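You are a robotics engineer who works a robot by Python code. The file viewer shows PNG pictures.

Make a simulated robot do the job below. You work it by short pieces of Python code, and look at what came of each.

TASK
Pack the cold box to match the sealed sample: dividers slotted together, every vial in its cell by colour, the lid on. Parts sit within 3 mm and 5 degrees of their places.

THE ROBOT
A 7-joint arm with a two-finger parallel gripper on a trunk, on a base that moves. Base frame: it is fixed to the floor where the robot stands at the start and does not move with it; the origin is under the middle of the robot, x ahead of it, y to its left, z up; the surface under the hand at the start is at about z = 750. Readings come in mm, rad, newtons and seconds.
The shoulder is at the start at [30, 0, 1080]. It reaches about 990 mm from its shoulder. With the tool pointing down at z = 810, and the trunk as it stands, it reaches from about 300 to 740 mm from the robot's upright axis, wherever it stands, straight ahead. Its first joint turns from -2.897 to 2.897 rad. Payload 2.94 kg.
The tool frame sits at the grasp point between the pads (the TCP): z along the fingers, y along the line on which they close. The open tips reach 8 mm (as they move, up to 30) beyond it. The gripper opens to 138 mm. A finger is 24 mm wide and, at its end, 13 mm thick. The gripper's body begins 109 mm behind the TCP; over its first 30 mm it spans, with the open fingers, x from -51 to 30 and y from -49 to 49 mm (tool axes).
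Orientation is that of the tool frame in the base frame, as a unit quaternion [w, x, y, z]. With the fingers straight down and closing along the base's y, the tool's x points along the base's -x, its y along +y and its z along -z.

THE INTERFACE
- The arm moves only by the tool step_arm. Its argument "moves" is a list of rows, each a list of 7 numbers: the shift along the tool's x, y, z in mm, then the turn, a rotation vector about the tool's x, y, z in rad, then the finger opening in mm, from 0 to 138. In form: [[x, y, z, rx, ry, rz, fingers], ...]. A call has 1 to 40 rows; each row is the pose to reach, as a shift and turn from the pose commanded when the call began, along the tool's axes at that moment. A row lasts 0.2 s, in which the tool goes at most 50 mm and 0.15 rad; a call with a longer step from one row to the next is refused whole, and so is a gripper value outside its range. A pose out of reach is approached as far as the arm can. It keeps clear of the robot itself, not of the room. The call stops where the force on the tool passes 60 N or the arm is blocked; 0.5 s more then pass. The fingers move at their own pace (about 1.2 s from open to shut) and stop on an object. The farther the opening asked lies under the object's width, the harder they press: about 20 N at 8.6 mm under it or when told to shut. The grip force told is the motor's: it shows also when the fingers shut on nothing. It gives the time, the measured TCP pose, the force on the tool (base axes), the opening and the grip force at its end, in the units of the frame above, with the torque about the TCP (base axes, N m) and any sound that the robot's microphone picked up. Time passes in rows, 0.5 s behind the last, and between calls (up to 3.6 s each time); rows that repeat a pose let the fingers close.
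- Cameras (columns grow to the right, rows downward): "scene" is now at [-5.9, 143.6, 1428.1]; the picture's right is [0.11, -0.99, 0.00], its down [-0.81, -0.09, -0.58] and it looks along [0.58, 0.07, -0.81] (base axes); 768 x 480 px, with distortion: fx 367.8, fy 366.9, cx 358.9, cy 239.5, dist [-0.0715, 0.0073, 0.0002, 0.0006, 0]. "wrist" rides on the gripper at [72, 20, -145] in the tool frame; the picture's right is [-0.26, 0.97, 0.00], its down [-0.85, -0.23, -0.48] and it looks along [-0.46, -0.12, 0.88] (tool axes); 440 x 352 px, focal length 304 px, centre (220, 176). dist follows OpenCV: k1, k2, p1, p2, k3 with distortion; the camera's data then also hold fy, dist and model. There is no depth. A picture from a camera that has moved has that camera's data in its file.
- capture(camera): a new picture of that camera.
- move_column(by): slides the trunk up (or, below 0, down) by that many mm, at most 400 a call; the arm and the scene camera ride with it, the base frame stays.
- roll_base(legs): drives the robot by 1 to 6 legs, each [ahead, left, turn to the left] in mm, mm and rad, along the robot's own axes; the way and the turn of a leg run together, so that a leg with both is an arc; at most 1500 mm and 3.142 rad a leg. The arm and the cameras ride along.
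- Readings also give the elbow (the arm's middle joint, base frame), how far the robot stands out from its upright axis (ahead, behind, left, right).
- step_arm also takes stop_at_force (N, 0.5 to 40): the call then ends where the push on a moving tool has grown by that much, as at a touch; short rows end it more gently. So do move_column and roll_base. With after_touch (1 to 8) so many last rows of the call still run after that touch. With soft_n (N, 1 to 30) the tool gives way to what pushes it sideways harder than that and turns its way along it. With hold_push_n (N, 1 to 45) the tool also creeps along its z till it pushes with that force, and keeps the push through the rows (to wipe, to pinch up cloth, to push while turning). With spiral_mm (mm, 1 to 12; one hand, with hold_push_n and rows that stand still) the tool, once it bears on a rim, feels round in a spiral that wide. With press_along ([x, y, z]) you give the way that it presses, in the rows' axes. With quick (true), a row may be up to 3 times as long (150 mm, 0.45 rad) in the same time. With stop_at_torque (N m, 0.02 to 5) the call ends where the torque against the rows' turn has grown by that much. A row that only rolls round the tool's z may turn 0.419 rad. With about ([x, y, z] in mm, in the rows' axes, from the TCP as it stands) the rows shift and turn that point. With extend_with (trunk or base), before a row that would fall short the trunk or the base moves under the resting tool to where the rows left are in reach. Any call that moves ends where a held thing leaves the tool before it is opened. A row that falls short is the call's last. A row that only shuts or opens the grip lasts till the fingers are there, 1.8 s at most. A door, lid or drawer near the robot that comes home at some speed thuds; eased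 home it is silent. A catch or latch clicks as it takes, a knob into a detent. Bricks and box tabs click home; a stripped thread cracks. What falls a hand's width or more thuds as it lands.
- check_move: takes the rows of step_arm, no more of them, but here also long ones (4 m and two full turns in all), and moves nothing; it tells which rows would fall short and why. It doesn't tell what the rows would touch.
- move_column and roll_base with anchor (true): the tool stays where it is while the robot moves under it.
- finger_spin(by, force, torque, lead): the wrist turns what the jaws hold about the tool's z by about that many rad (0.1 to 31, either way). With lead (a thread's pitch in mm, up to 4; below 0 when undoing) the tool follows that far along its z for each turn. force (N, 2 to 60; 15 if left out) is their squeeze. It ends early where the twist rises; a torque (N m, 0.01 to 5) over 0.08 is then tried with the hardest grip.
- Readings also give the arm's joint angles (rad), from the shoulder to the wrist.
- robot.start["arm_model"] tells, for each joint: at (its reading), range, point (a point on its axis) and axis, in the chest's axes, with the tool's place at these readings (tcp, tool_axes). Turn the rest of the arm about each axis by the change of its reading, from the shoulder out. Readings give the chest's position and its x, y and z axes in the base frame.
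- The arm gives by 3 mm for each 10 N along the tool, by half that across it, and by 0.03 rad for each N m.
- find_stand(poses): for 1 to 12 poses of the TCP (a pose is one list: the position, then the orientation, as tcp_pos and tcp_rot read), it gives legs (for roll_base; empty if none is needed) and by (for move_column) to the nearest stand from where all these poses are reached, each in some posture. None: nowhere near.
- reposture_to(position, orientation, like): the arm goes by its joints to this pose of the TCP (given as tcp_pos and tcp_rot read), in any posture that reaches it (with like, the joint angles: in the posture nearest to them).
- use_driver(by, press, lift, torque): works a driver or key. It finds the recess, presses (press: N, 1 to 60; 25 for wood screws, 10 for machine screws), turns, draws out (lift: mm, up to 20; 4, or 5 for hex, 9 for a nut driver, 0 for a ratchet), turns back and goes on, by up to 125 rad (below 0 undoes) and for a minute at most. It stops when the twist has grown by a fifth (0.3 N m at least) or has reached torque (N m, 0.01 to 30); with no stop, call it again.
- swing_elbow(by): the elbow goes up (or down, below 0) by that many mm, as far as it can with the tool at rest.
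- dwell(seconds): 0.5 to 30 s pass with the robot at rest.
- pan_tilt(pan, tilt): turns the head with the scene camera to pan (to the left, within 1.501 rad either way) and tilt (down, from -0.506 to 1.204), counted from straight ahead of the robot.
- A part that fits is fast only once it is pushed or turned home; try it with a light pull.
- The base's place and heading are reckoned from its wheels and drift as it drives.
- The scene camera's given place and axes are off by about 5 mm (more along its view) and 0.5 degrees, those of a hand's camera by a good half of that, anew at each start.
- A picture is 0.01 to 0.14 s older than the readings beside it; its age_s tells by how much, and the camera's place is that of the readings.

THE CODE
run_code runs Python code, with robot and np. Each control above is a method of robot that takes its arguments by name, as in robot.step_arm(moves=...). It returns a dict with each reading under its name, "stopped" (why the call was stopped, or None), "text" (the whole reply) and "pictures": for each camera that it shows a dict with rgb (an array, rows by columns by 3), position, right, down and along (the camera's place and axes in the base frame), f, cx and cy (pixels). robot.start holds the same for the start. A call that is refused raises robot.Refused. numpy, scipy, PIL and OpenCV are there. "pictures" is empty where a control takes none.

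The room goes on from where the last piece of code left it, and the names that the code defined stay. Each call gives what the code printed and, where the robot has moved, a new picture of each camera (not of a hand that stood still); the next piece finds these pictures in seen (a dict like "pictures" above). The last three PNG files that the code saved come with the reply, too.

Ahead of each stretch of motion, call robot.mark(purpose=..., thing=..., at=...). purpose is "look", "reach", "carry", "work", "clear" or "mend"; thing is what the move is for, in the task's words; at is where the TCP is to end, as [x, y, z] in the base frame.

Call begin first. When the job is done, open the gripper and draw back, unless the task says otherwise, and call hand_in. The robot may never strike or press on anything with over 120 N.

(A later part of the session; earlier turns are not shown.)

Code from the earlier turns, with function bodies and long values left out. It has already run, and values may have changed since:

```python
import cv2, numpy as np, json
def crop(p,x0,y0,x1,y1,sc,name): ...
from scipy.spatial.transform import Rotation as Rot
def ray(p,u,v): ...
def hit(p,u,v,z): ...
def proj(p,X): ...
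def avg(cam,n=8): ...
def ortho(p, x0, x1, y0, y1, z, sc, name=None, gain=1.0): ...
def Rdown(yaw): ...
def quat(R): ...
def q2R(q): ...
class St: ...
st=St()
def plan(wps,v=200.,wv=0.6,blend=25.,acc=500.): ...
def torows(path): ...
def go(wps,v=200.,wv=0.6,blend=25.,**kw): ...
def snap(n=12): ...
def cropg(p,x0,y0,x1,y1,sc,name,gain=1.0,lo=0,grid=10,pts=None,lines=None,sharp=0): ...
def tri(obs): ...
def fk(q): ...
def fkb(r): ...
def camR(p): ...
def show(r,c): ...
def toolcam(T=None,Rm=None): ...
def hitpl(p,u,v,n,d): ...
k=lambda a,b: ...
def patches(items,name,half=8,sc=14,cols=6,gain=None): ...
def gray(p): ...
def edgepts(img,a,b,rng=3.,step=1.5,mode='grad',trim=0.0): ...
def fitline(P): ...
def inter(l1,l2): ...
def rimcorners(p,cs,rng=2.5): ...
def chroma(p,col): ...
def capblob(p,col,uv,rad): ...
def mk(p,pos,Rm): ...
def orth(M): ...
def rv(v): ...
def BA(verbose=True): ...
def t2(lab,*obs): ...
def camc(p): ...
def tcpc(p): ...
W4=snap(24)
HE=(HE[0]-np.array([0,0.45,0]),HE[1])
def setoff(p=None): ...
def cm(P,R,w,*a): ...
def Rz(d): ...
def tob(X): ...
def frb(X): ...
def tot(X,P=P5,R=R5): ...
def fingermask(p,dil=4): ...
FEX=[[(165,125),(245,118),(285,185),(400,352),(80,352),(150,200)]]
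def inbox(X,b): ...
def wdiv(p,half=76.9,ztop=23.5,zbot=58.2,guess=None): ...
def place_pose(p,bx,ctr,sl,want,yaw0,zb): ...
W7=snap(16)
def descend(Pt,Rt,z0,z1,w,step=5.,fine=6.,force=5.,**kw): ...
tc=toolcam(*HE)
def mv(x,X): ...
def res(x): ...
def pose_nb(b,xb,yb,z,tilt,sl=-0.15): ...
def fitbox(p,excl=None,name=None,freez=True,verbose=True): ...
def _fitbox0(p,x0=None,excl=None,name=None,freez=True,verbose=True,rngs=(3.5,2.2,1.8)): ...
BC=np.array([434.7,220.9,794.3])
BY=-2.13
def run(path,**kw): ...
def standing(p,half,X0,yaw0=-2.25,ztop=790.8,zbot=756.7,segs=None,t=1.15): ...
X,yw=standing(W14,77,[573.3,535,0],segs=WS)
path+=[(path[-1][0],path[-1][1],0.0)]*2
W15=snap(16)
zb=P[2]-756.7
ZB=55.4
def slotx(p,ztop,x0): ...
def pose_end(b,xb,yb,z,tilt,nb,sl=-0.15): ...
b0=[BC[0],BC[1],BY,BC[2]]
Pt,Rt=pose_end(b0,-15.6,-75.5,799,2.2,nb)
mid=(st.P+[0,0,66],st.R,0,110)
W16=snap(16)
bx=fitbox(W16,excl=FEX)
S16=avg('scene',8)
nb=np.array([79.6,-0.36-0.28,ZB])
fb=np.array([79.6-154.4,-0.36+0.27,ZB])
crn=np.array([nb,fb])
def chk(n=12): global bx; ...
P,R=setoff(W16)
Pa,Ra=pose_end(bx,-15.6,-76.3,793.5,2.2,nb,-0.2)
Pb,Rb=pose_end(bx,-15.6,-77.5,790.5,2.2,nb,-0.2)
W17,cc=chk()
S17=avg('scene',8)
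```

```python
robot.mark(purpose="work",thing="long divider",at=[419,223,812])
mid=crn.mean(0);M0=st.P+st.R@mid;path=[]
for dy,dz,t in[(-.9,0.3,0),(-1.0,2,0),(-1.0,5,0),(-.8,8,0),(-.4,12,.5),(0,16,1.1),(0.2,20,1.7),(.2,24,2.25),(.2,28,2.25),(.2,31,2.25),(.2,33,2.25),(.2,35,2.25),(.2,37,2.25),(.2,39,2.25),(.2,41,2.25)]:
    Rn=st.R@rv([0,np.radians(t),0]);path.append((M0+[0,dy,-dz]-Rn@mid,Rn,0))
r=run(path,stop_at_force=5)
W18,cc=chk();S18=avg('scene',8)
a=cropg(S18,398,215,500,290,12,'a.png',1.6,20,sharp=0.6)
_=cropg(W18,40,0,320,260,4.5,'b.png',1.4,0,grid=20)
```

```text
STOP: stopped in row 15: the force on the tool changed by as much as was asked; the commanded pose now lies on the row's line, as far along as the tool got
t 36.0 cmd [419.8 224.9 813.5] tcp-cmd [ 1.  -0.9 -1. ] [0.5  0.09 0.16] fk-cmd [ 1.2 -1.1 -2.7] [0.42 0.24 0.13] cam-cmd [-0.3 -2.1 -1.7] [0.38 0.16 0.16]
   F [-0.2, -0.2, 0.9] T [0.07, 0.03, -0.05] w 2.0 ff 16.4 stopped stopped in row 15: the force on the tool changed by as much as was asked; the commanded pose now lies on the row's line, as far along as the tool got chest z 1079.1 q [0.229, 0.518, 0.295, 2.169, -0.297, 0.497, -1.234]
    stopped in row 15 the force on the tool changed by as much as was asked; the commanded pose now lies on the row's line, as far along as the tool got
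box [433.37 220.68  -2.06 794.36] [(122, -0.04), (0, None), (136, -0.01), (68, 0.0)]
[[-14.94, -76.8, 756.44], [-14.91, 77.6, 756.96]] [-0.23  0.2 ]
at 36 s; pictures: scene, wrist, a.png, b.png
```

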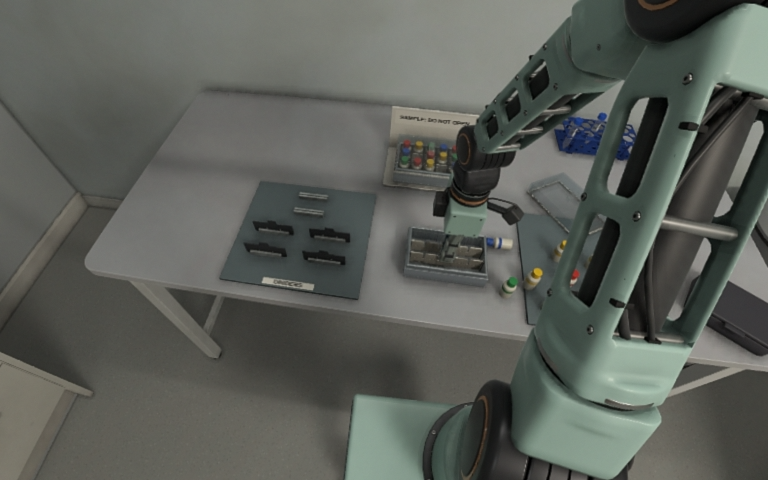

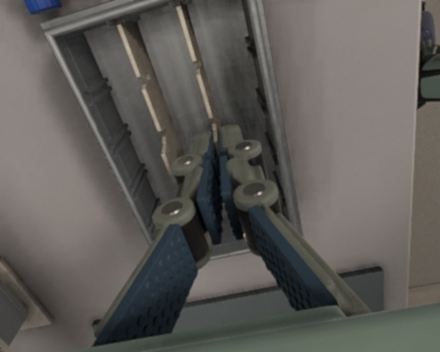

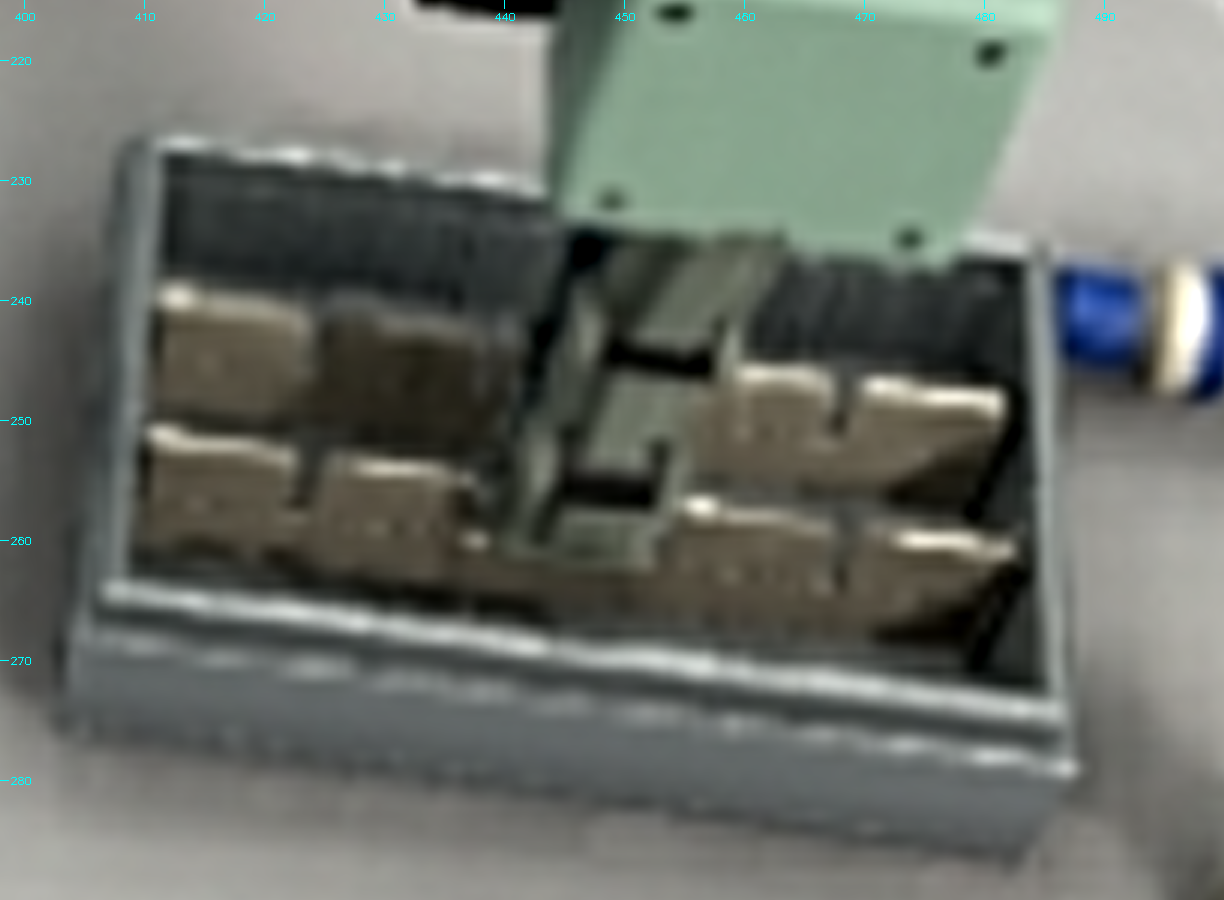

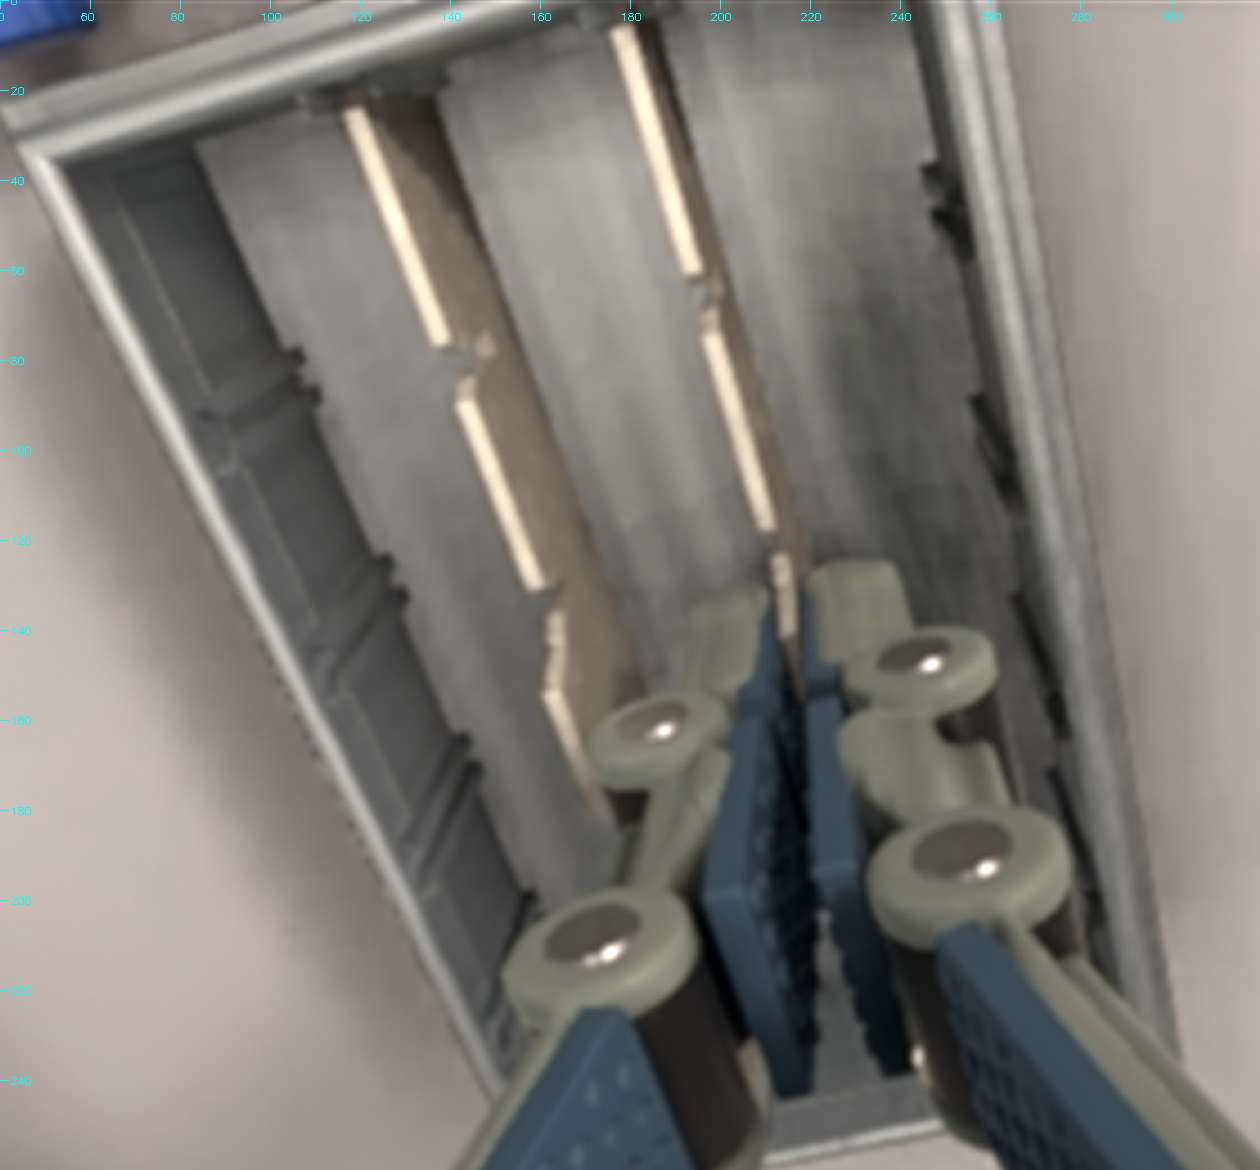

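```python
c=camc(W18)
for lab,uv in(('w1 s1',[(138.3,76.7),(143,88)]),('w1 s2',[(159.2,130.3),(163.5,140.5)]),('w2 s1',[(193.7,60.5),(197.6,73)])):
    print(lab,np.round(inbox([hit(c,*q,790.7+bx[3]-794.3) for q in uv],bx),1)[:,:2].tolist())
K={'k1':[455.0,476.3],'k2':[395.0,478.8],'k3':[460.4,606.3],'k4':[400.6,608.0]}
def release(w,thing,zup):
    Pm=st.P+st.dP
    robot.mark(purpose="clear",thing=thing,at=[float(Pm[0]),float(Pm[1]),float(Pm[2]+zup)])
    return run([(st.P,st.R,float(w))])
def to_black(k_):
    x,y=K[k_]
    robot.mark(purpose="reach",thing="short divider",at=[x,y,812])
    up=(st.P+[0,0,42],st.R,st.w,120)
    st.dP=np.array([-1.2,-1.0,0]);st.dR=rv(np.radians([0.15,0.1,0]))
    Rt=Rdown(87.75);d=np.array([x,y])-st.P[:2];d/=np.linalg.norm(d)
    return go([up,cm([x-d[0]*14,y-d[1]*14,858],Rt,28,220),cm([x,y,842],Rt,28,100),cm([x,y,823],Rt,28,60)],blend=18,wv=0.7)
release(12,"long divider",42)
r=to_black('k1')
W19=snap(16);print(setoff(W19)[0],st.dP)
_=cropg(W19,150,30,290,230,6,'a.png',3.0,0,grid=10,sharp=0.5)
```

```text
w1 s1 [[15.6, -49.2], [15.4, -43.2]]
w1 s2 [[15.6, -18.7], [15.4, -12.2]]
w2 s1 [[-14.6, -49.3], [-14.7, -42.9]]
t 36.6 cmd [419.8 224.9 813.5] tcp-cmd [ 1.2 -0.3 -1.4] [-0.15  0.1   0.16] fk-cmd [ 1.7 -0.  -2.6] [-0.03  0.11  0.08] cam-cmd [ 0.1  0.3 -0.4] [-0.06 -0.03  0.1 ]
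   F [0.8, -0.3, -0.3] T [0.0, 0.04, -0.02] w 11.9 ff 0.0 stopped None chest z 1079.2 q [0.213, 0.517, 0.286, 2.169, -0.305, 0.496, -1.218]
    mean force [0.44, -0.08, 0.25]
t 39.3 cmd [456.2 477.3 823. ] tcp-cmd [-0.1 -1.1 -2.1] [ 0.23  0.02 -0.18] fk-cmd [-0.4 -0.1 -2.7] [ 0.27  0.01 -0.15] cam-cmd [-2.4 -1.8 -3. ] [ 0.19  0.04 -0.07]
   F [0.0, -0.5, -0.1] T [-0.02, 0.0, 0.02] w 27.8 ff 0.0 stopped None chest z 1079.2 q [-0.305, 0.7, 0.33, 1.773, -0.321, 0.719, -0.719]
[453.3159634  475.99441776 820.16735466] [-2.8840366  -1.30558224 -2.83264534]
at 39 s; pictures: scene, wrist, a.png
```

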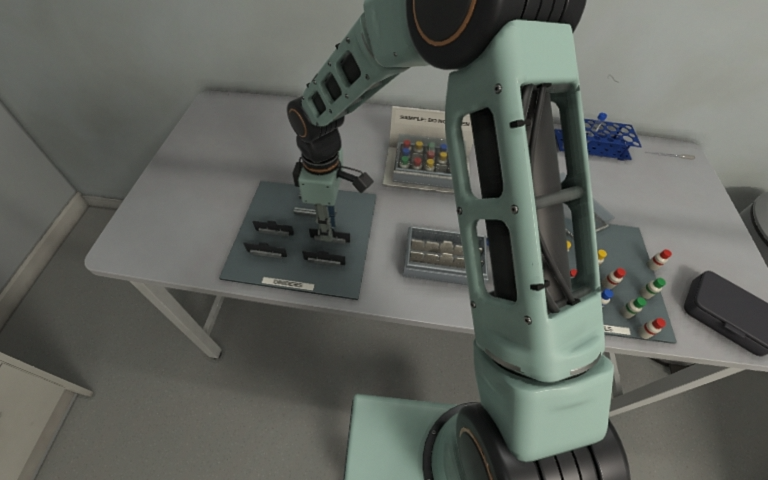

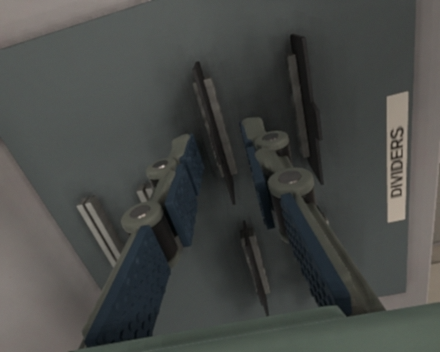

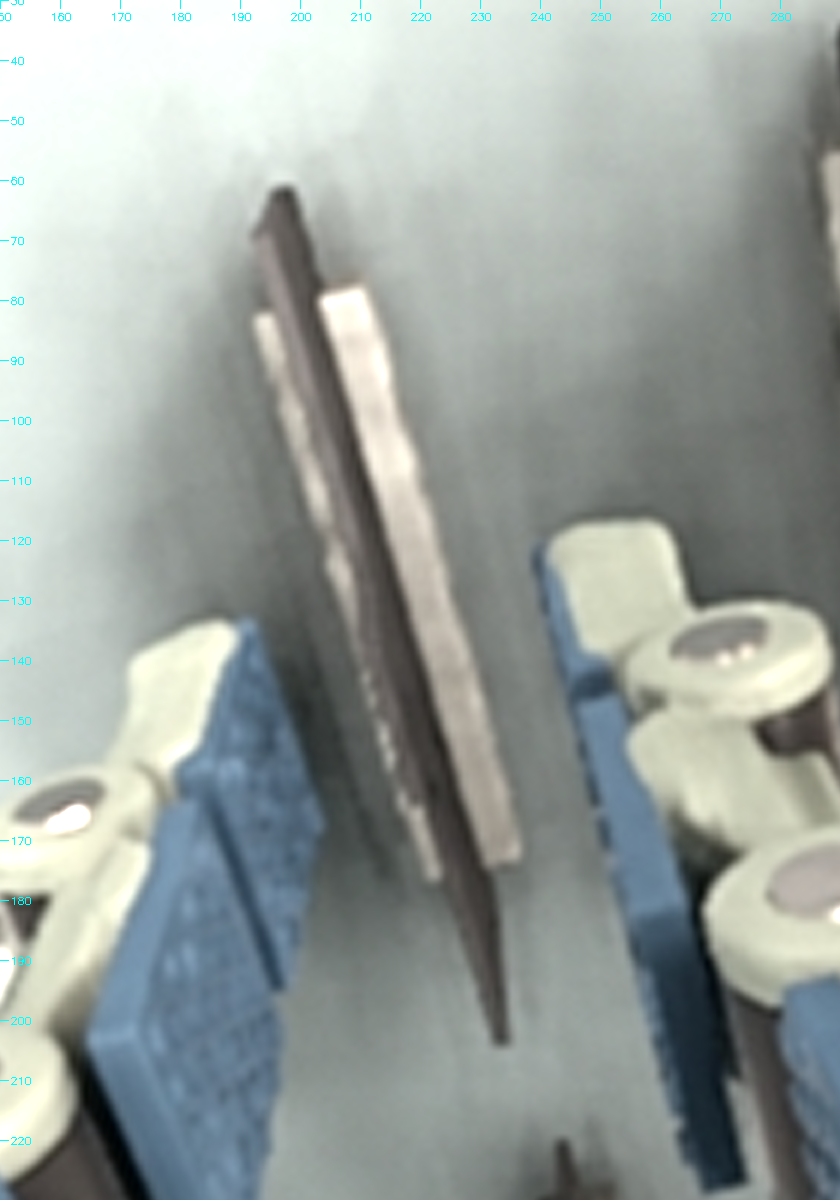

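```python
c=camc(W19);P,R=tcpc(W19);g=gray(W19)
for zt in(789.7,790.7,791.7):
    print(zt,np.round(hit(c,197.2,60.8,756.7),2),np.round(hit(c,193.7,68.3,zt),2),np.round(hit(c,233.4,204.2,zt),2))
# neighbour k2 seen more from the side
for lab,uv,z in(('k2 near bot',(292,34.5),756.7),('k2 near top',(304,36.5),790.7),('k2 far top',(322.5,184),790.7)): print(lab,np.round(hit(c,*uv,z),1))
_=cropg(W19,280,25,335,195,7,'b.png',3.0,0,grid=10,sharp=0.5)
_=cropg(W4,370,90,425,225,9,'c.png',3.0,0,grid=10,sharp=0.5)
POL={'t':'+','b':'-'}
KS=[((-43,-12),'t',1),((22,44),'t',1),((-45,-36),'b',-1)]
def standing(p,half,X0,yaw0=-2.25,ztop=790.7,zbot=756.7,segs=None,t=1.15,pol=POL):
    c=camc(p);g=gray(p);X0=np.array(X0,float);yaw=yaw0
    for rng in(4.5,2.):
        A=Rz(yaw);pts=[]
        for (s0,s1),z,sg in segs:
            zz=ztop if z=='t' else zbot
            a,b=proj(c,[np.r_[X0[:2],zz]+A@[sg*t,s0,0],np.r_[X0[:2],zz]+A@[sg*t,s1,0]])
            E=edgepts(g,a,b,rng,mode=pol[z]);Q=(np.array([hit(c,*e,zz) for e in E])-np.r_[X0[:2],0])@A;Q[:,0]-=sg*t;pts.append(Q)
        Q=np.vstack(pts);l=fitline(Q[:,:2]);sl=-l[1]/l[0];x=-l[2]/l[0]
        X0[:2]+=A[:2,0]*x;yaw-=np.degrees(np.arctan(sl))
    print('seg residuals',[round(float(np.median(q[:,0]-x-sl*q[:,1])),2) for q in pts])
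    A=Rz(yaw);es=[]
    for s_,zz,md in((-half,zbot,'grad'),(half,ztop,'grad')):
        a,b=proj(c,[np.r_[X0[:2],zz]+A@[0.6,s_,0],np.r_[X0[:2],zz]+A@[-0.8,s_,0]])
        E=edgepts(g,a,b,6,step=0.6,mode=md);es.append(np.mean(((np.array([hit(c,*e,zz) for e in E])-np.r_[X0[:2],0])@A)[:,1]))
    X0[:2]+=A[:2,1]*(es[0]+half);print('centre',np.round(X0,2),'yaw',round(yaw,2),'length %.2f'%(es[1]-es[0]));return X0,yaw
X,yw=standing(W19,46.1,[455,476.3,0],segs=KS)
```

```text
789.7 [454.78 429.59 756.7 ] [454.35 428.87 789.7 ] [458.34 520.8  789.7 ]
790.7 [454.78 429.59 756.7 ] [454.22 428.73 790.7 ] [458.19 520.13 790.7 ]
791.7 [454.78 429.59 756.7 ] [454.1 428.6 791.7] [458.04 519.47 791.7 ]
k2 near bot [393.9 432.5 756.7]
k2 near top [394.6 430.9 790.7]
k2 far top [397.9 522.3 790.7]
seg residuals [-0.11, -0.01, 0.29]
centre [456.24 475.83   0.  ] yaw -2.01 length 90.59
at 39 s; pictures: b.png, c.png
```

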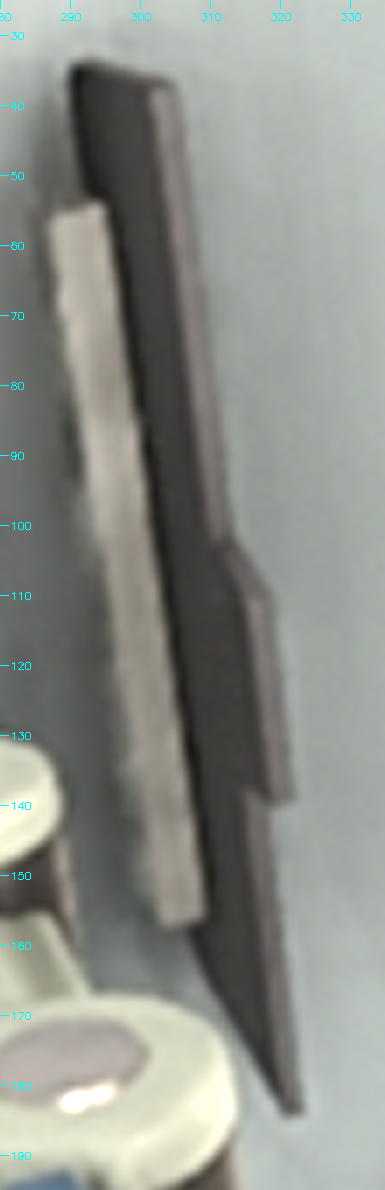

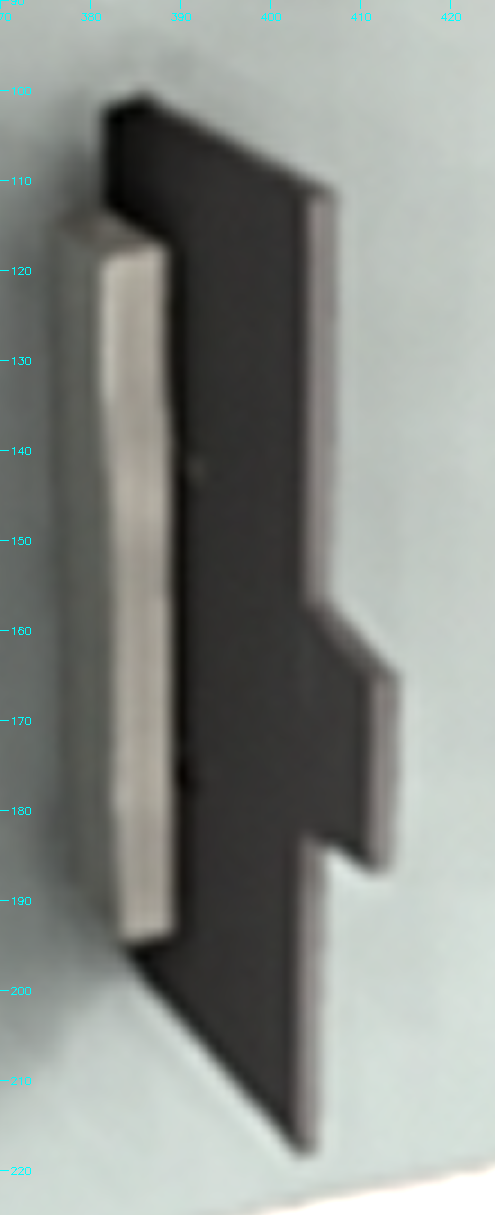

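```python
def grab_black(X,yw):
    Rt=Rdown(90+0.5*(yw-2.2)+0.15)
    path=plan([cm([X[0]-0.3,X[1]-0.9,813.5],Rt,12)],v=30);path+=[(path[-1][0],path[-1][1],0.0)]*2
    r=run(path);W=snap(16);P,R=setoff(W);print('tcp',np.round(P,2));return W,P,R
def kdiv(p,zb,x0=0.,verbose=True):
    """held short divider: centre offset and yaw in the tool frame"""
    g=gray(p);tc=toolcam(*HE);zt=zb-34;pts=[]
    for xs,y,z,md,sg in(((43+x0,17+x0),-1.5,zt,'+',1),((43+x0,22+x0),0.8,zb,'-',-1)):
        a,b=proj(tc,[[xs[0],y,z],[xs[1],y,z]]);E=edgepts(g,a,b,2.5,mode=md);T_=np.array([hitpl(tc,*e,[0,0,1],z) for e in E]);T_[:,1]+=1.15*sg;pts.append(T_)
    a,b=proj(tc,[[46+x0,-0.9,zb-3],[46+x0,0.5,zb-3]]);E=edgepts(g,a,b,5,step=0.5);xe=np.mean([hitpl(tc,*e,[0,0,1],zb-3)[0] for e in E])
    sl=[np.degrees(np.polyfit(q[:,0],q[:,1],1)[0]) for q in pts]
    if verbose: print('in hand: near end x %.2f, y top %.2f, y bottom %.2f, slopes'%(xe,np.median(pts[0][:,1]),np.median(pts[1][:,1])),np.round(sl,2))
    return xe,np.median(pts[0][:,1]),np.median(pts[1][:,1])
W20,P,R=grab_black(X,yw);ZB=P[2]-756.7;print(ZB);kdiv(W20,ZB)
_=cropg(W20,170,45,250,160,9,'a.png',3.0,0,grid=10,sharp=0.5)
```

```text
t 40.7 cmd [458.8 476.2 816.3] tcp-cmd [-1.6 -1.2 -1.1] [ 0.43 -0.05 -0.06] fk-cmd [ 0.2 -1.3 -2.2] [ 0.28 -0.01  0.01] cam-cmd [-2.1 -2.2 -0.6] [ 0.19 -0.07 -0.06]
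   F [-0.8, -0.1, 0.0] T [0.0, 0.0, -0.03] w 1.8 ff 16.4 stopped None chest z 1079.2 q [-0.3, 0.716, 0.328, 1.766, -0.328, 0.712, -0.731]
    mean force [-0.34, -0.11, 0.18]
tcp [456.55 474.55 815.94]
59.24297509107248
in hand: near end x 44.36, y top -0.46, y bottom -0.35, slopes [2.53 1.67]
at 41 s; pictures: scene, wrist, a.png
```

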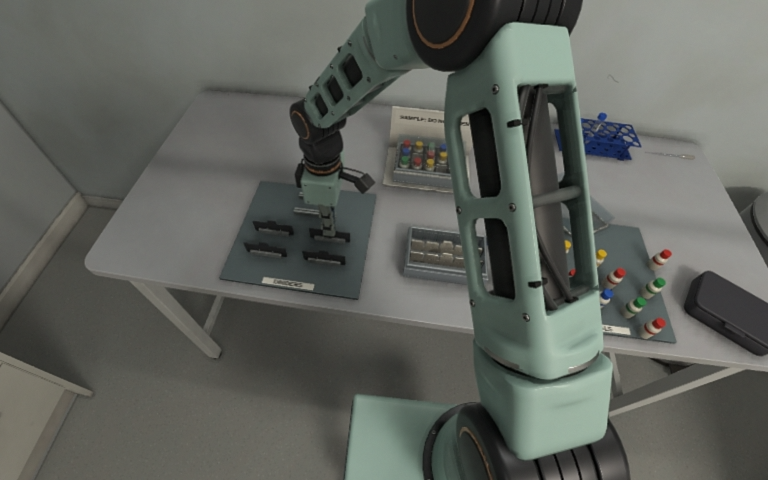

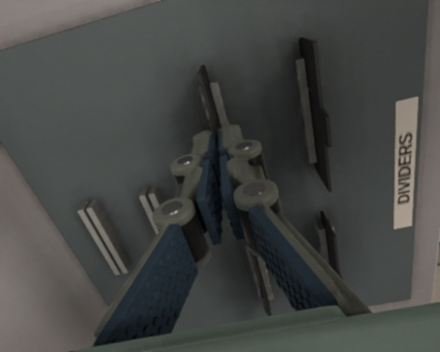

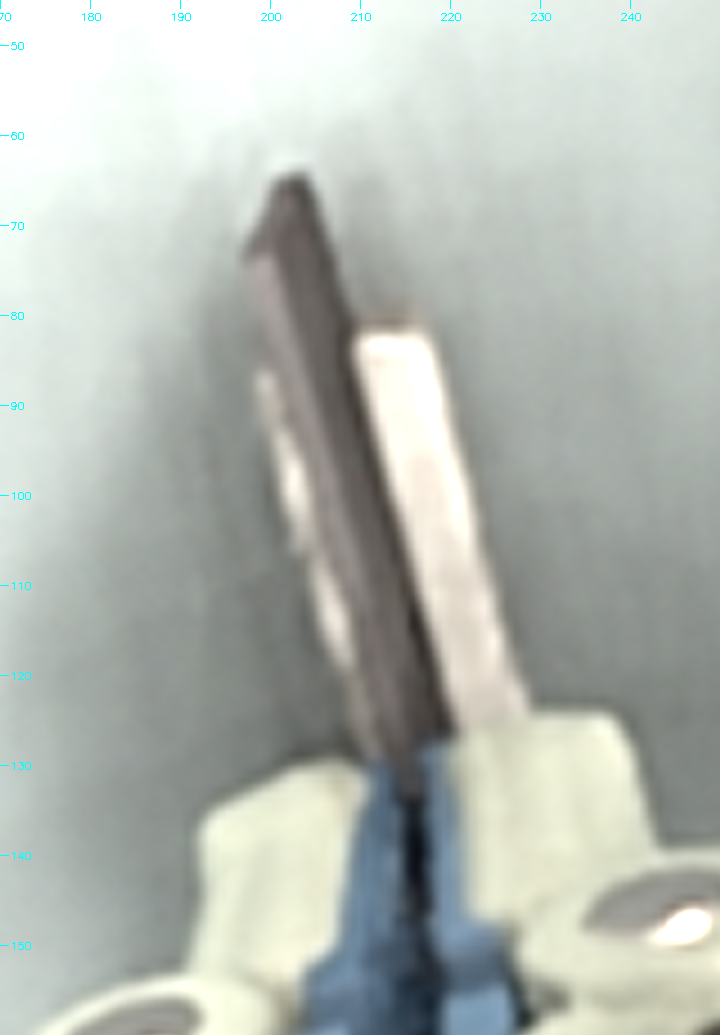

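```python
GY=[46.6,15.5,-15.5,-46.6]
def pose_mid(b,xb,yb,z,ctr,yaw0=0.,sl=-0.15):
    Rt=Rdown(yaw0+b[2]+sl);X=Rz(b[2])@np.array([xb,yb,0])+[b[0],b[1],z];return X-Rt@ctr,Rt
def carry_black(yb,ctr):
    Pt,Rt=pose_mid([BC[0],BC[1],BY],0,yb,799,ctr)
    robot.mark(purpose="carry",thing="short divider",at=[float(Pt[0]),float(Pt[1]),float(Pt[2]-42.5)])
    up=(st.P+[0,0,60],st.R,0,110)
    st.dP=np.array([-1.0,-0.8,-0.8]);st.dR=rv(np.radians([0.1,0.05,0]))
    return go([up,cm(Pt+[2,14,22],Rt,0,220),cm(Pt+[0,0,10],Rt,0,90),cm(Pt,Rt,0,50)],blend=20,wv=0.7)
BC=np.array([434.2,220.9,794.3]);BY=-2.1
ctr=np.array([44.4-46,-0.45,ZB])
r=carry_black(-46.6,ctr)
crn=np.array([ctr+[46,0,0],ctr-[46,0,0]])
W21,cc=chk(16);kdiv(W21,ZB,-1.5)
_=cropg(W21,100,20,420,220,4,'a.png',1.6,0,grid=20,sharp=0.5)
S21=avg('scene',8);a=cropg(S21,398,215,500,290,12,'b.png',1.6,20,sharp=0.6)
```

```text
t 44.6 cmd [431.9 175.6 859. ] tcp-cmd [ 1.1  1.2 -3.3] [0.1  0.28 0.19] fk-cmd [ 0.5 -0.  -4.3] [0.18 0.33 0.18] cam-cmd [ 1.5 -0.9 -3.4] [0.1  0.37 0.17]
   F [0.7, 0.1, -0.2] T [0.0, 0.06, 0.02] w 1.8 ff 16.1 stopped None chest z 1079.2 q [0.056, 0.417, -0.04, 2.117, 0.03, 0.613, -0.077]
box [435.85 220.2   -2.17 793.3 ] [(172, -0.01), (93, 0.1), (81, -0.19), (33, 0.21)]
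[[-46.3, -45.19, 797.11], [45.7, -45.04, 796.6]] [-0.32 -0.  ]
in hand: near end x 46.08, y top -0.46, y bottom -1.00, slopes [-0.35 -0.23]
at 45 s; pictures: scene, wrist, a.png, b.png
```

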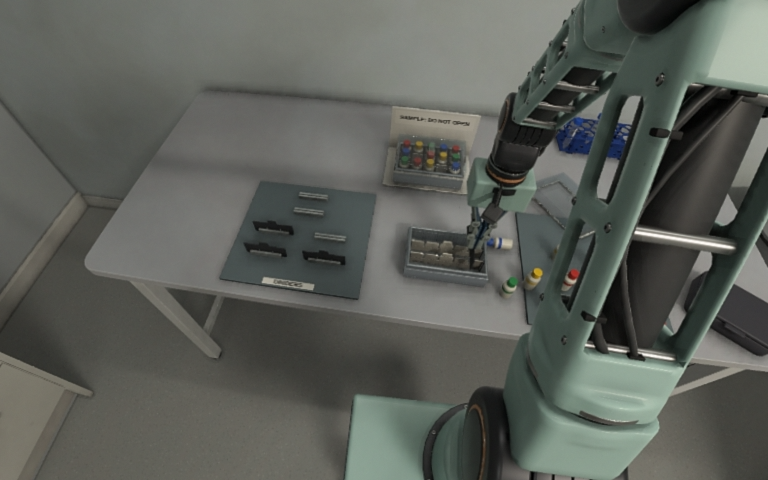

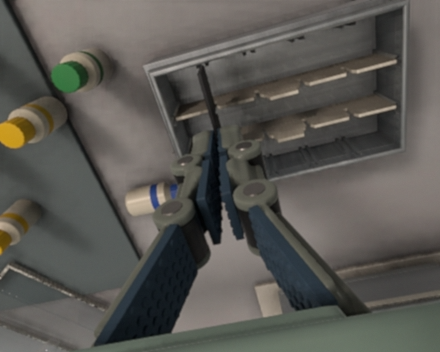

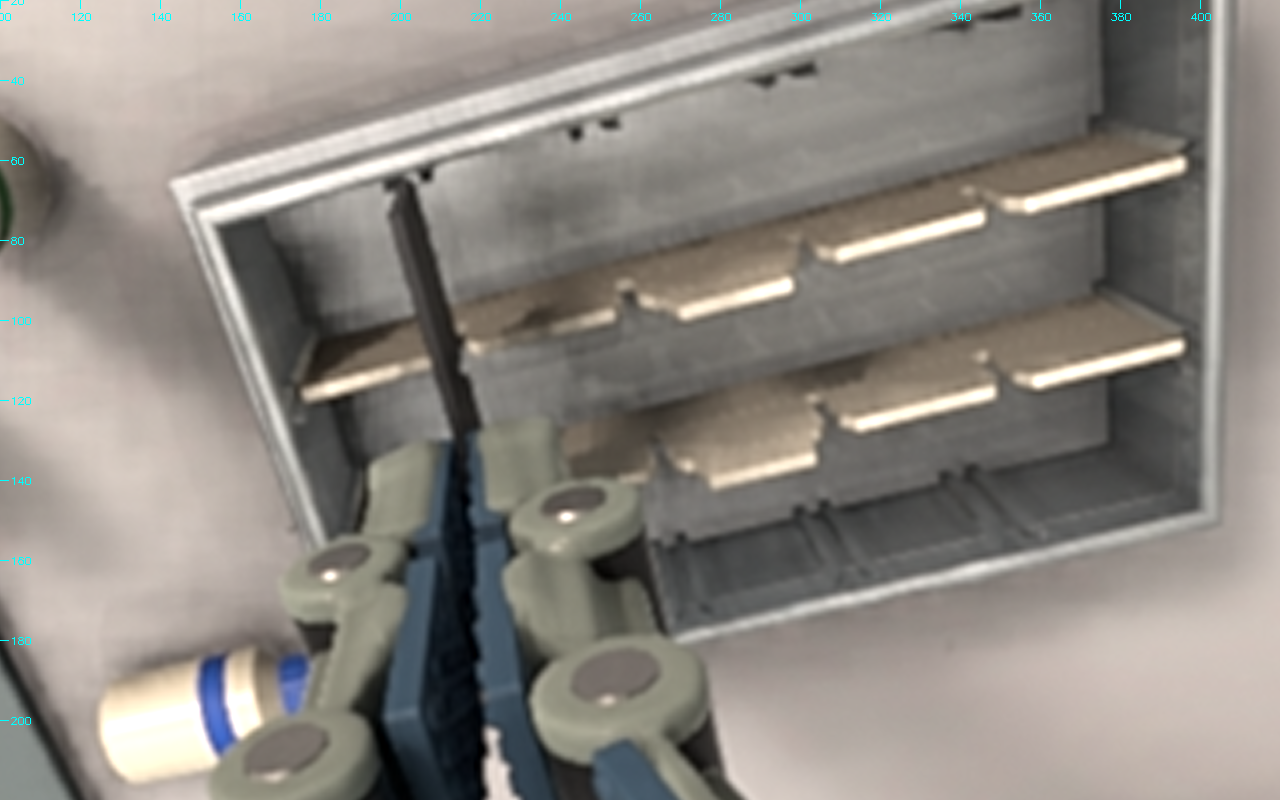

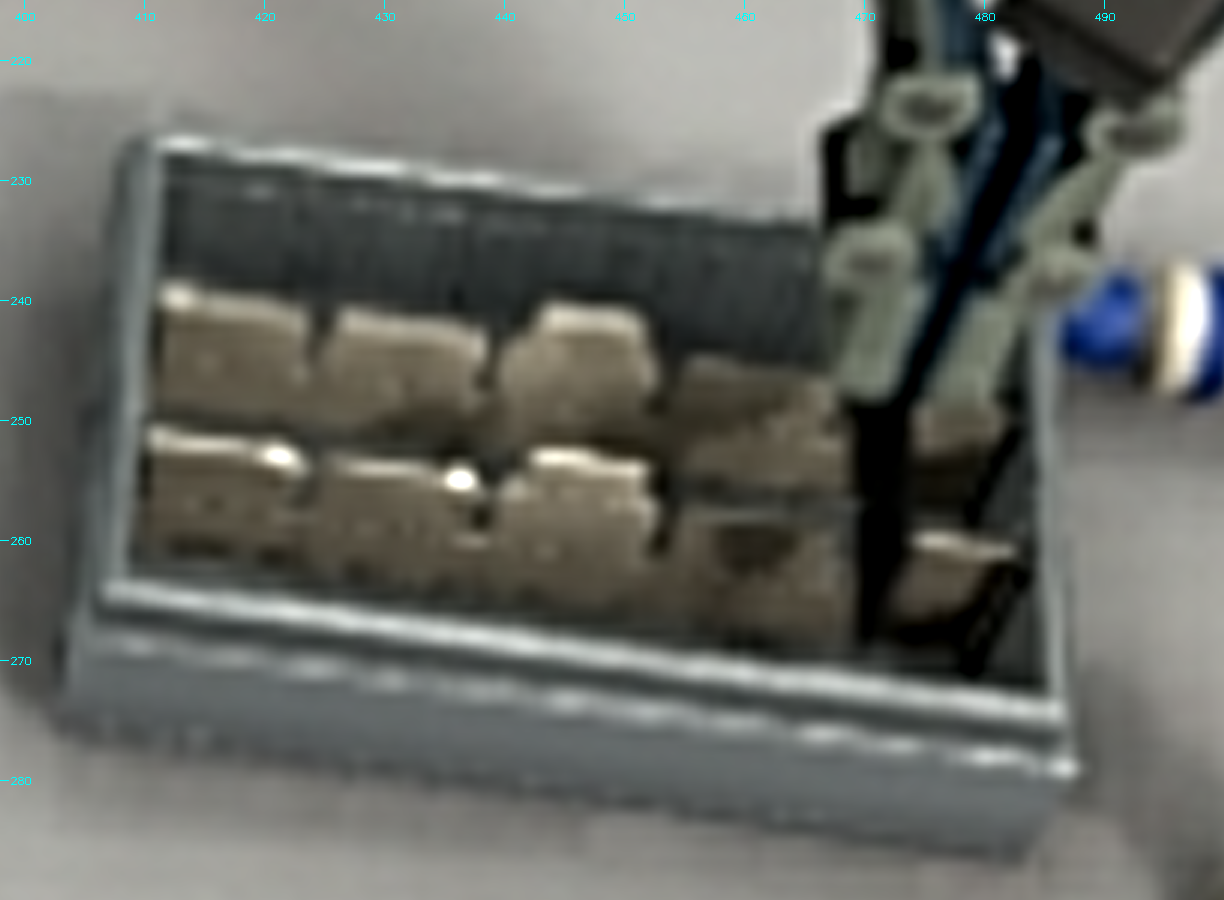

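```python
def adjust(cc,xb,yb,z,rows=(0.5,1.0),**kw):
    m=cc.mean(0);d=Rz(bx[2])@np.array([xb-m[0],yb-m[1],z-m[2]])
    yawe=np.degrees(np.arctan2(cc[1,1]-cc[0,1],cc[1,0]-cc[0,0]));til=np.degrees(np.arctan2(cc[1,2]-cc[0,2],cc[1,0]-cc[0,0]))
    Rn=Rz(-yawe)@rv([0,np.radians(til),0])@st.R;mid=crn.mean(0);M0=st.P+st.R@mid
    print('shift',np.round(d,2),'yaw',round(-yawe,2),'tilt',round(til,2))
    return run([(M0+d*[min(1,f*1.6),min(1,f*1.6),f]-Rn@mid,Rn,0) for f in rows],**kw)
ctr=np.array([-1.6,-0.6,ZB]);crn=np.array([ctr+[46,-0.13,0],ctr-[46,-0.13,0]])
P,R=tcpc(W21);cc=inbox(P+crn@R.T,bx);cc[:,2]+=BC[2]-bx[3];print(np.round(cc,2))
r=adjust(cc,0.4,-46.5,793.3,stop_at_force=4)
W22,cc=chk(16)
_=cropg(W22,160,50,260,150,10,'a.png',1.8,0,grid=20,sharp=0.5)
```

```text
[[-46.3  -45.47 797.11]
 [ 45.7  -45.06 796.6 ]]
shift [ 0.65 -1.26 -3.55] yaw -0.26 tilt -0.32
t 45.3 cmd [432.2 174.4 855.5] tcp-cmd [ 1.   0.4 -3.8] [ 0.32  0.02 -0.01] fk-cmd [ 0.2 -0.4 -3.6] [ 0.23  0.12 -0.09] cam-cmd [-1.2  0.5 -2.5] [ 0.33  0.12 -0.14]
   F [0.5, 0.2, -0.2] T [0.03, 0.0, -0.02] w 1.8 ff 16.5 stopped None chest z 1079.2 q [0.059, 0.419, -0.042, 2.126, 0.035, 0.593, -0.077]
box [434.15 222.42  -2.26 794.13] [(170, 0.01), (95, 0.11), (84, -0.2), (33, 0.21)]
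[[-45.76, -46.69, 793.46], [46.24, -47.05, 793.85]] [0.25 0.23]
at 45 s; pictures: scene, wrist, a.png
```

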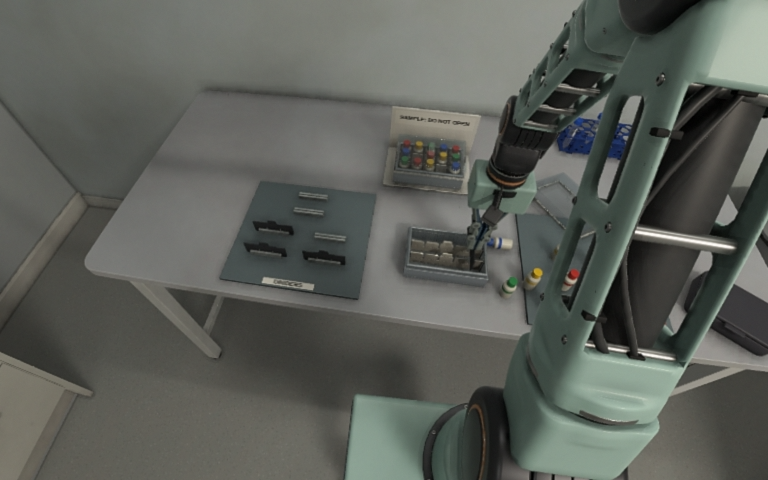

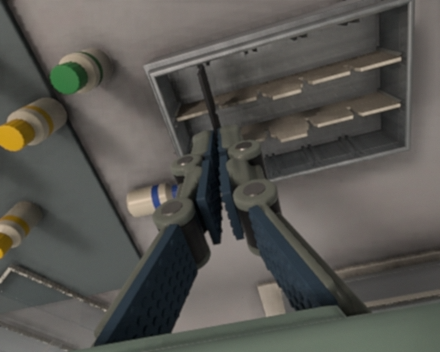

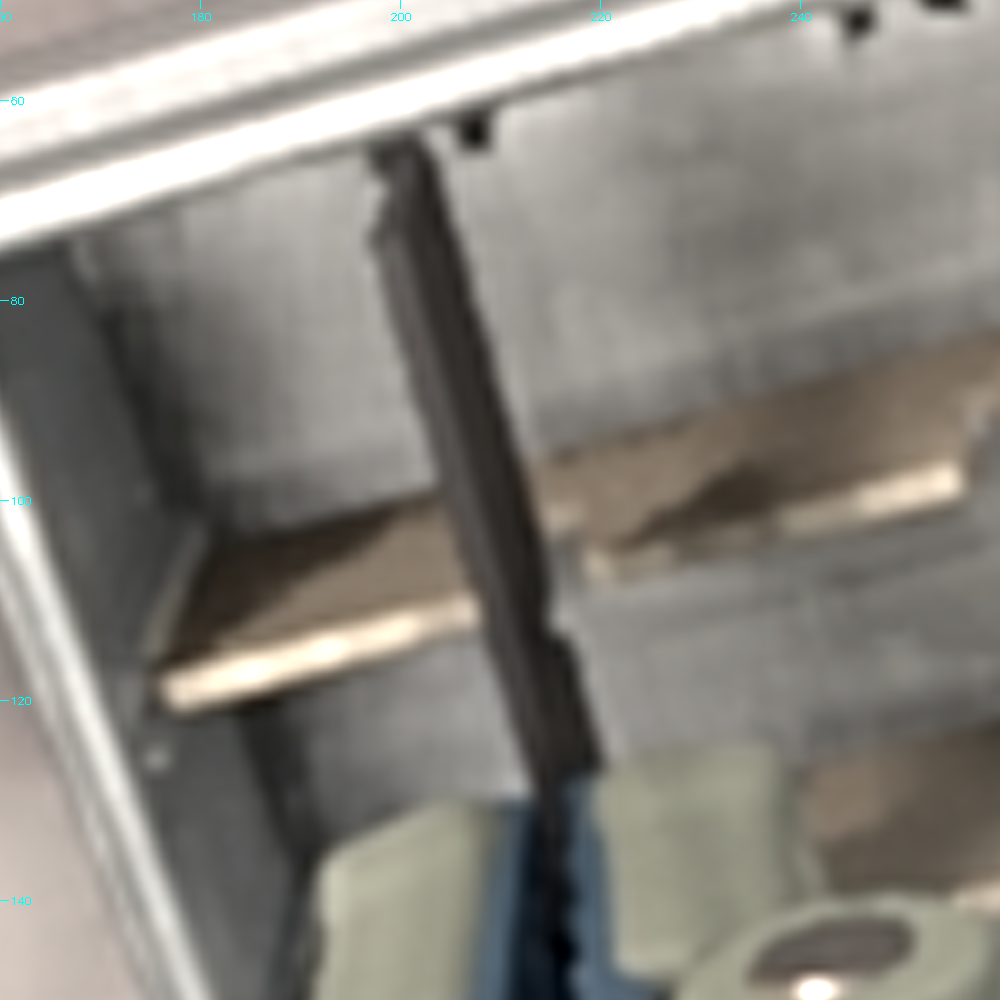

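```python
def insert(cc,xb,yb,thing,zfloor=756.5,force=5):
    m=cc.mean(0);d=Rz(bx[2])@np.array([xb-m[0],yb-m[1],0]);D=m[2]-zfloor;Pm=st.P+st.dP
    robot.mark(purpose="work",thing=thing,at=[float(Pm[0]),float(Pm[1]),float(Pm[2]-D)])
    zs=[1.5,4,7,11]+list(np.arange(16,D-6,5))+[D-5,D-3,D-1,D+1,D+3,D+5]
    return run([(st.P+d-[0,0,z],st.R,0) for z in zs],stop_at_force=force)
r=insert(cc,0.3,-46.55,"short divider")
W23,cc=chk(16)
_=cropg(W23,100,20,440,240,4,'a.png',1.6,0,grid=20,sharp=0.5)
```

```text
STOP: stopped in row 14: the force on the tool changed by as much as was asked; the commanded pose now lies on the row's line, as far along as the tool got
t 48.6 cmd [432.3 174.7 817.7] tcp-cmd [-1.1  0.2 -3.5] [ 0.21  0.14 -0.01] fk-cmd [ 1.1 -0.5 -3.6] [ 0.25  0.11 -0.15] cam-cmd [ 1.3 -0.6 -2.8] [ 0.28  0.13 -0.01]
   F [0.8, -0.7, 0.3] T [-0.06, -0.02, 0.0] w 1.8 ff 16.9 stopped stopped in row 14: the force on the tool changed by as much as was asked; the commanded pose now lies on the row's line, as far along as the tool got chest z 1079.1 q [0.065, 0.51, -0.035, 2.131, 0.042, 0.497, -0.082]
    stopped in row 14 the force on the tool changed by as much as was asked; the commanded pose now lies on the row's line, as far along as the tool got
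box [435.58 221.77  -2.12 794.2 ] [(200, -0.0), (0, None), (94, -0.0), (40, 0.0)]
[[-44.7, -46.81, 755.31], [47.3, -47.19, 755.67]] [0.24 0.17]
at 49 s; pictures: scene, wrist, a.png
```

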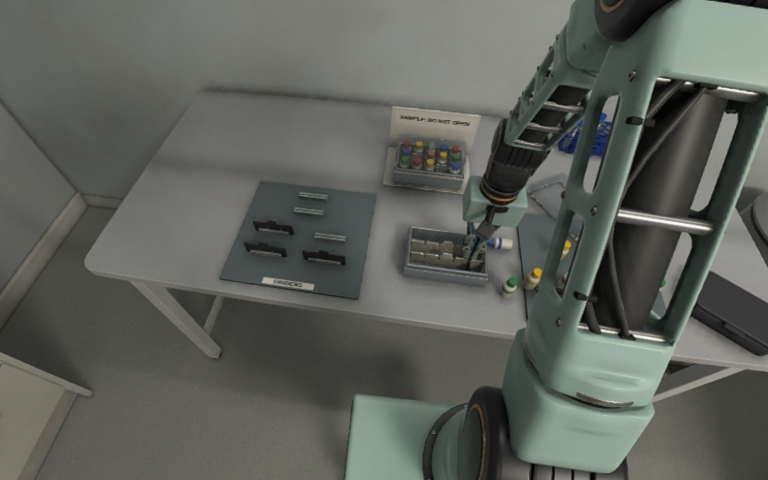

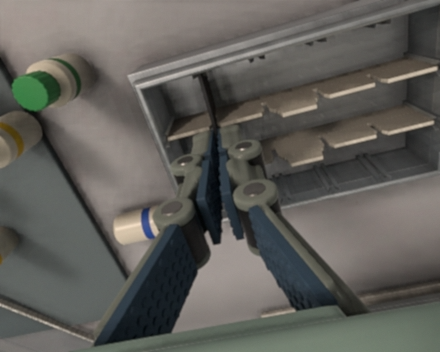

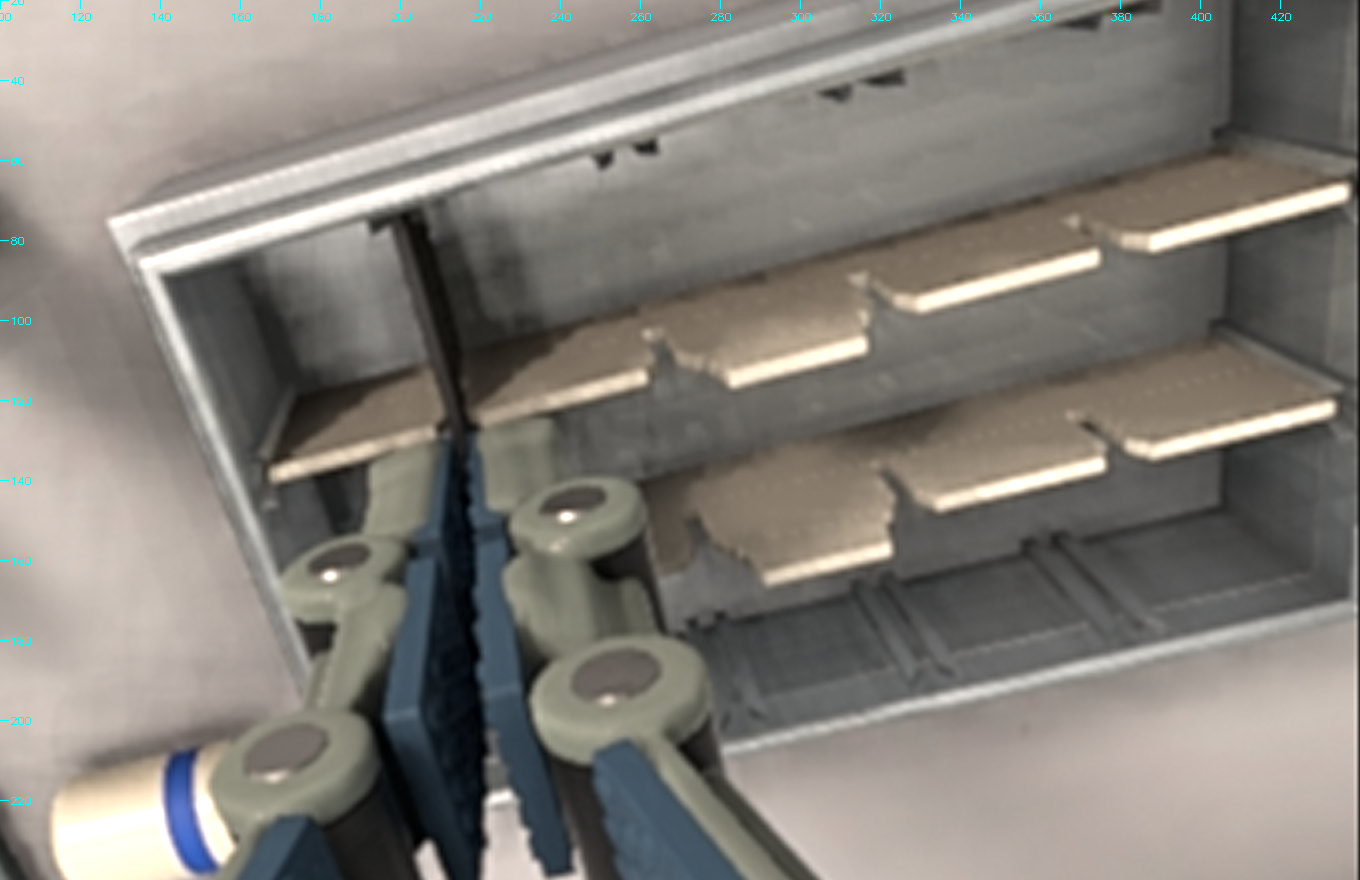

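```python
K={'k1':[456.0,475.2],'k2':[396.0,477.4],'k3':[461.2,605.1],'k4':[401.2,607.4]}
def to_black(k_):
    x,y=K[k_]
    robot.mark(purpose="reach",thing="short divider",at=[x,y,813])
    up=(st.P+[0,0,42],st.R,st.w,120)
    st.dP=np.array([-2.0,-1.2,-2.2]);st.dR=rv(np.radians([0.2,0.0,-0.1]))
    Rt=Rdown(87.75);d=np.array([x,y])-st.P[:2];d/=np.linalg.norm(d)
    return go([up,cm([x-d[0]*14,y-d[1]*14,858],Rt,28,220),cm([x,y,842],Rt,28,100),cm([x,y,822],Rt,28,60)],blend=18,wv=0.7)
def look_black(k_):
    W=snap(16);P,R=setoff(W);X,yw=standing(W,46.1,[*K[k_],0],segs=KS);X[1]-=0.9
    print('tcp',np.round(P,2),'target',np.round(X,2));return W,X,yw
release(12,"short divider",42)
r=to_black('k2');W24,X,yw=look_black('k2')
_=cropg(W24,150,30,290,230,5,'a.png',3.0,0,grid=10,sharp=0.5)
```

```text
t 49.2 cmd [432.3 174.7 817.7] tcp-cmd [-0.1 -0.6 -3.3] [ 0.32  0.02 -0.01] fk-cmd [ 0.7 -0.9 -3.1] [ 0.24  0.06 -0.09] cam-cmd [-0.3 -0.5 -2.5] [ 0.08  0.17 -0.17]
   F [0.3, 0.0, 0.4] T [0.01, -0.03, 0.02] w 12.1 ff 0.0 stopped None chest z 1079.2 q [0.066, 0.508, -0.035, 2.133, 0.042, 0.496, -0.084]
    mean force [0.11, -0.18, -0.24]
t 53.3 cmd [398.  478.6 824.2] tcp-cmd [-0.7  1.  -3.4] [0.12 0.08 0.04] fk-cmd [ 1.1 -0.6 -3.7] [-0.01  0.05  0.05] cam-cmd [-0.7  0.  -3.9] [ 0.08 -0.    0.11]
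   F [0.4, -0.3, -0.3] T [-0.03, 0.04, 0.0] w 28.1 ff 0.0 stopped None chest z 1079.2 q [-0.344, 0.616, 0.347, 1.944, -0.339, 0.641, -0.623]
seg residuals [-0.11, 0.06, 0.47]
centre [397.34 479.17   0.  ] yaw -2.1 length 90.75
tcp [396.71 478.91 820.35] target [397.34 478.27   0.  ]
at 53 s; pictures: scene, wrist, a.png
```

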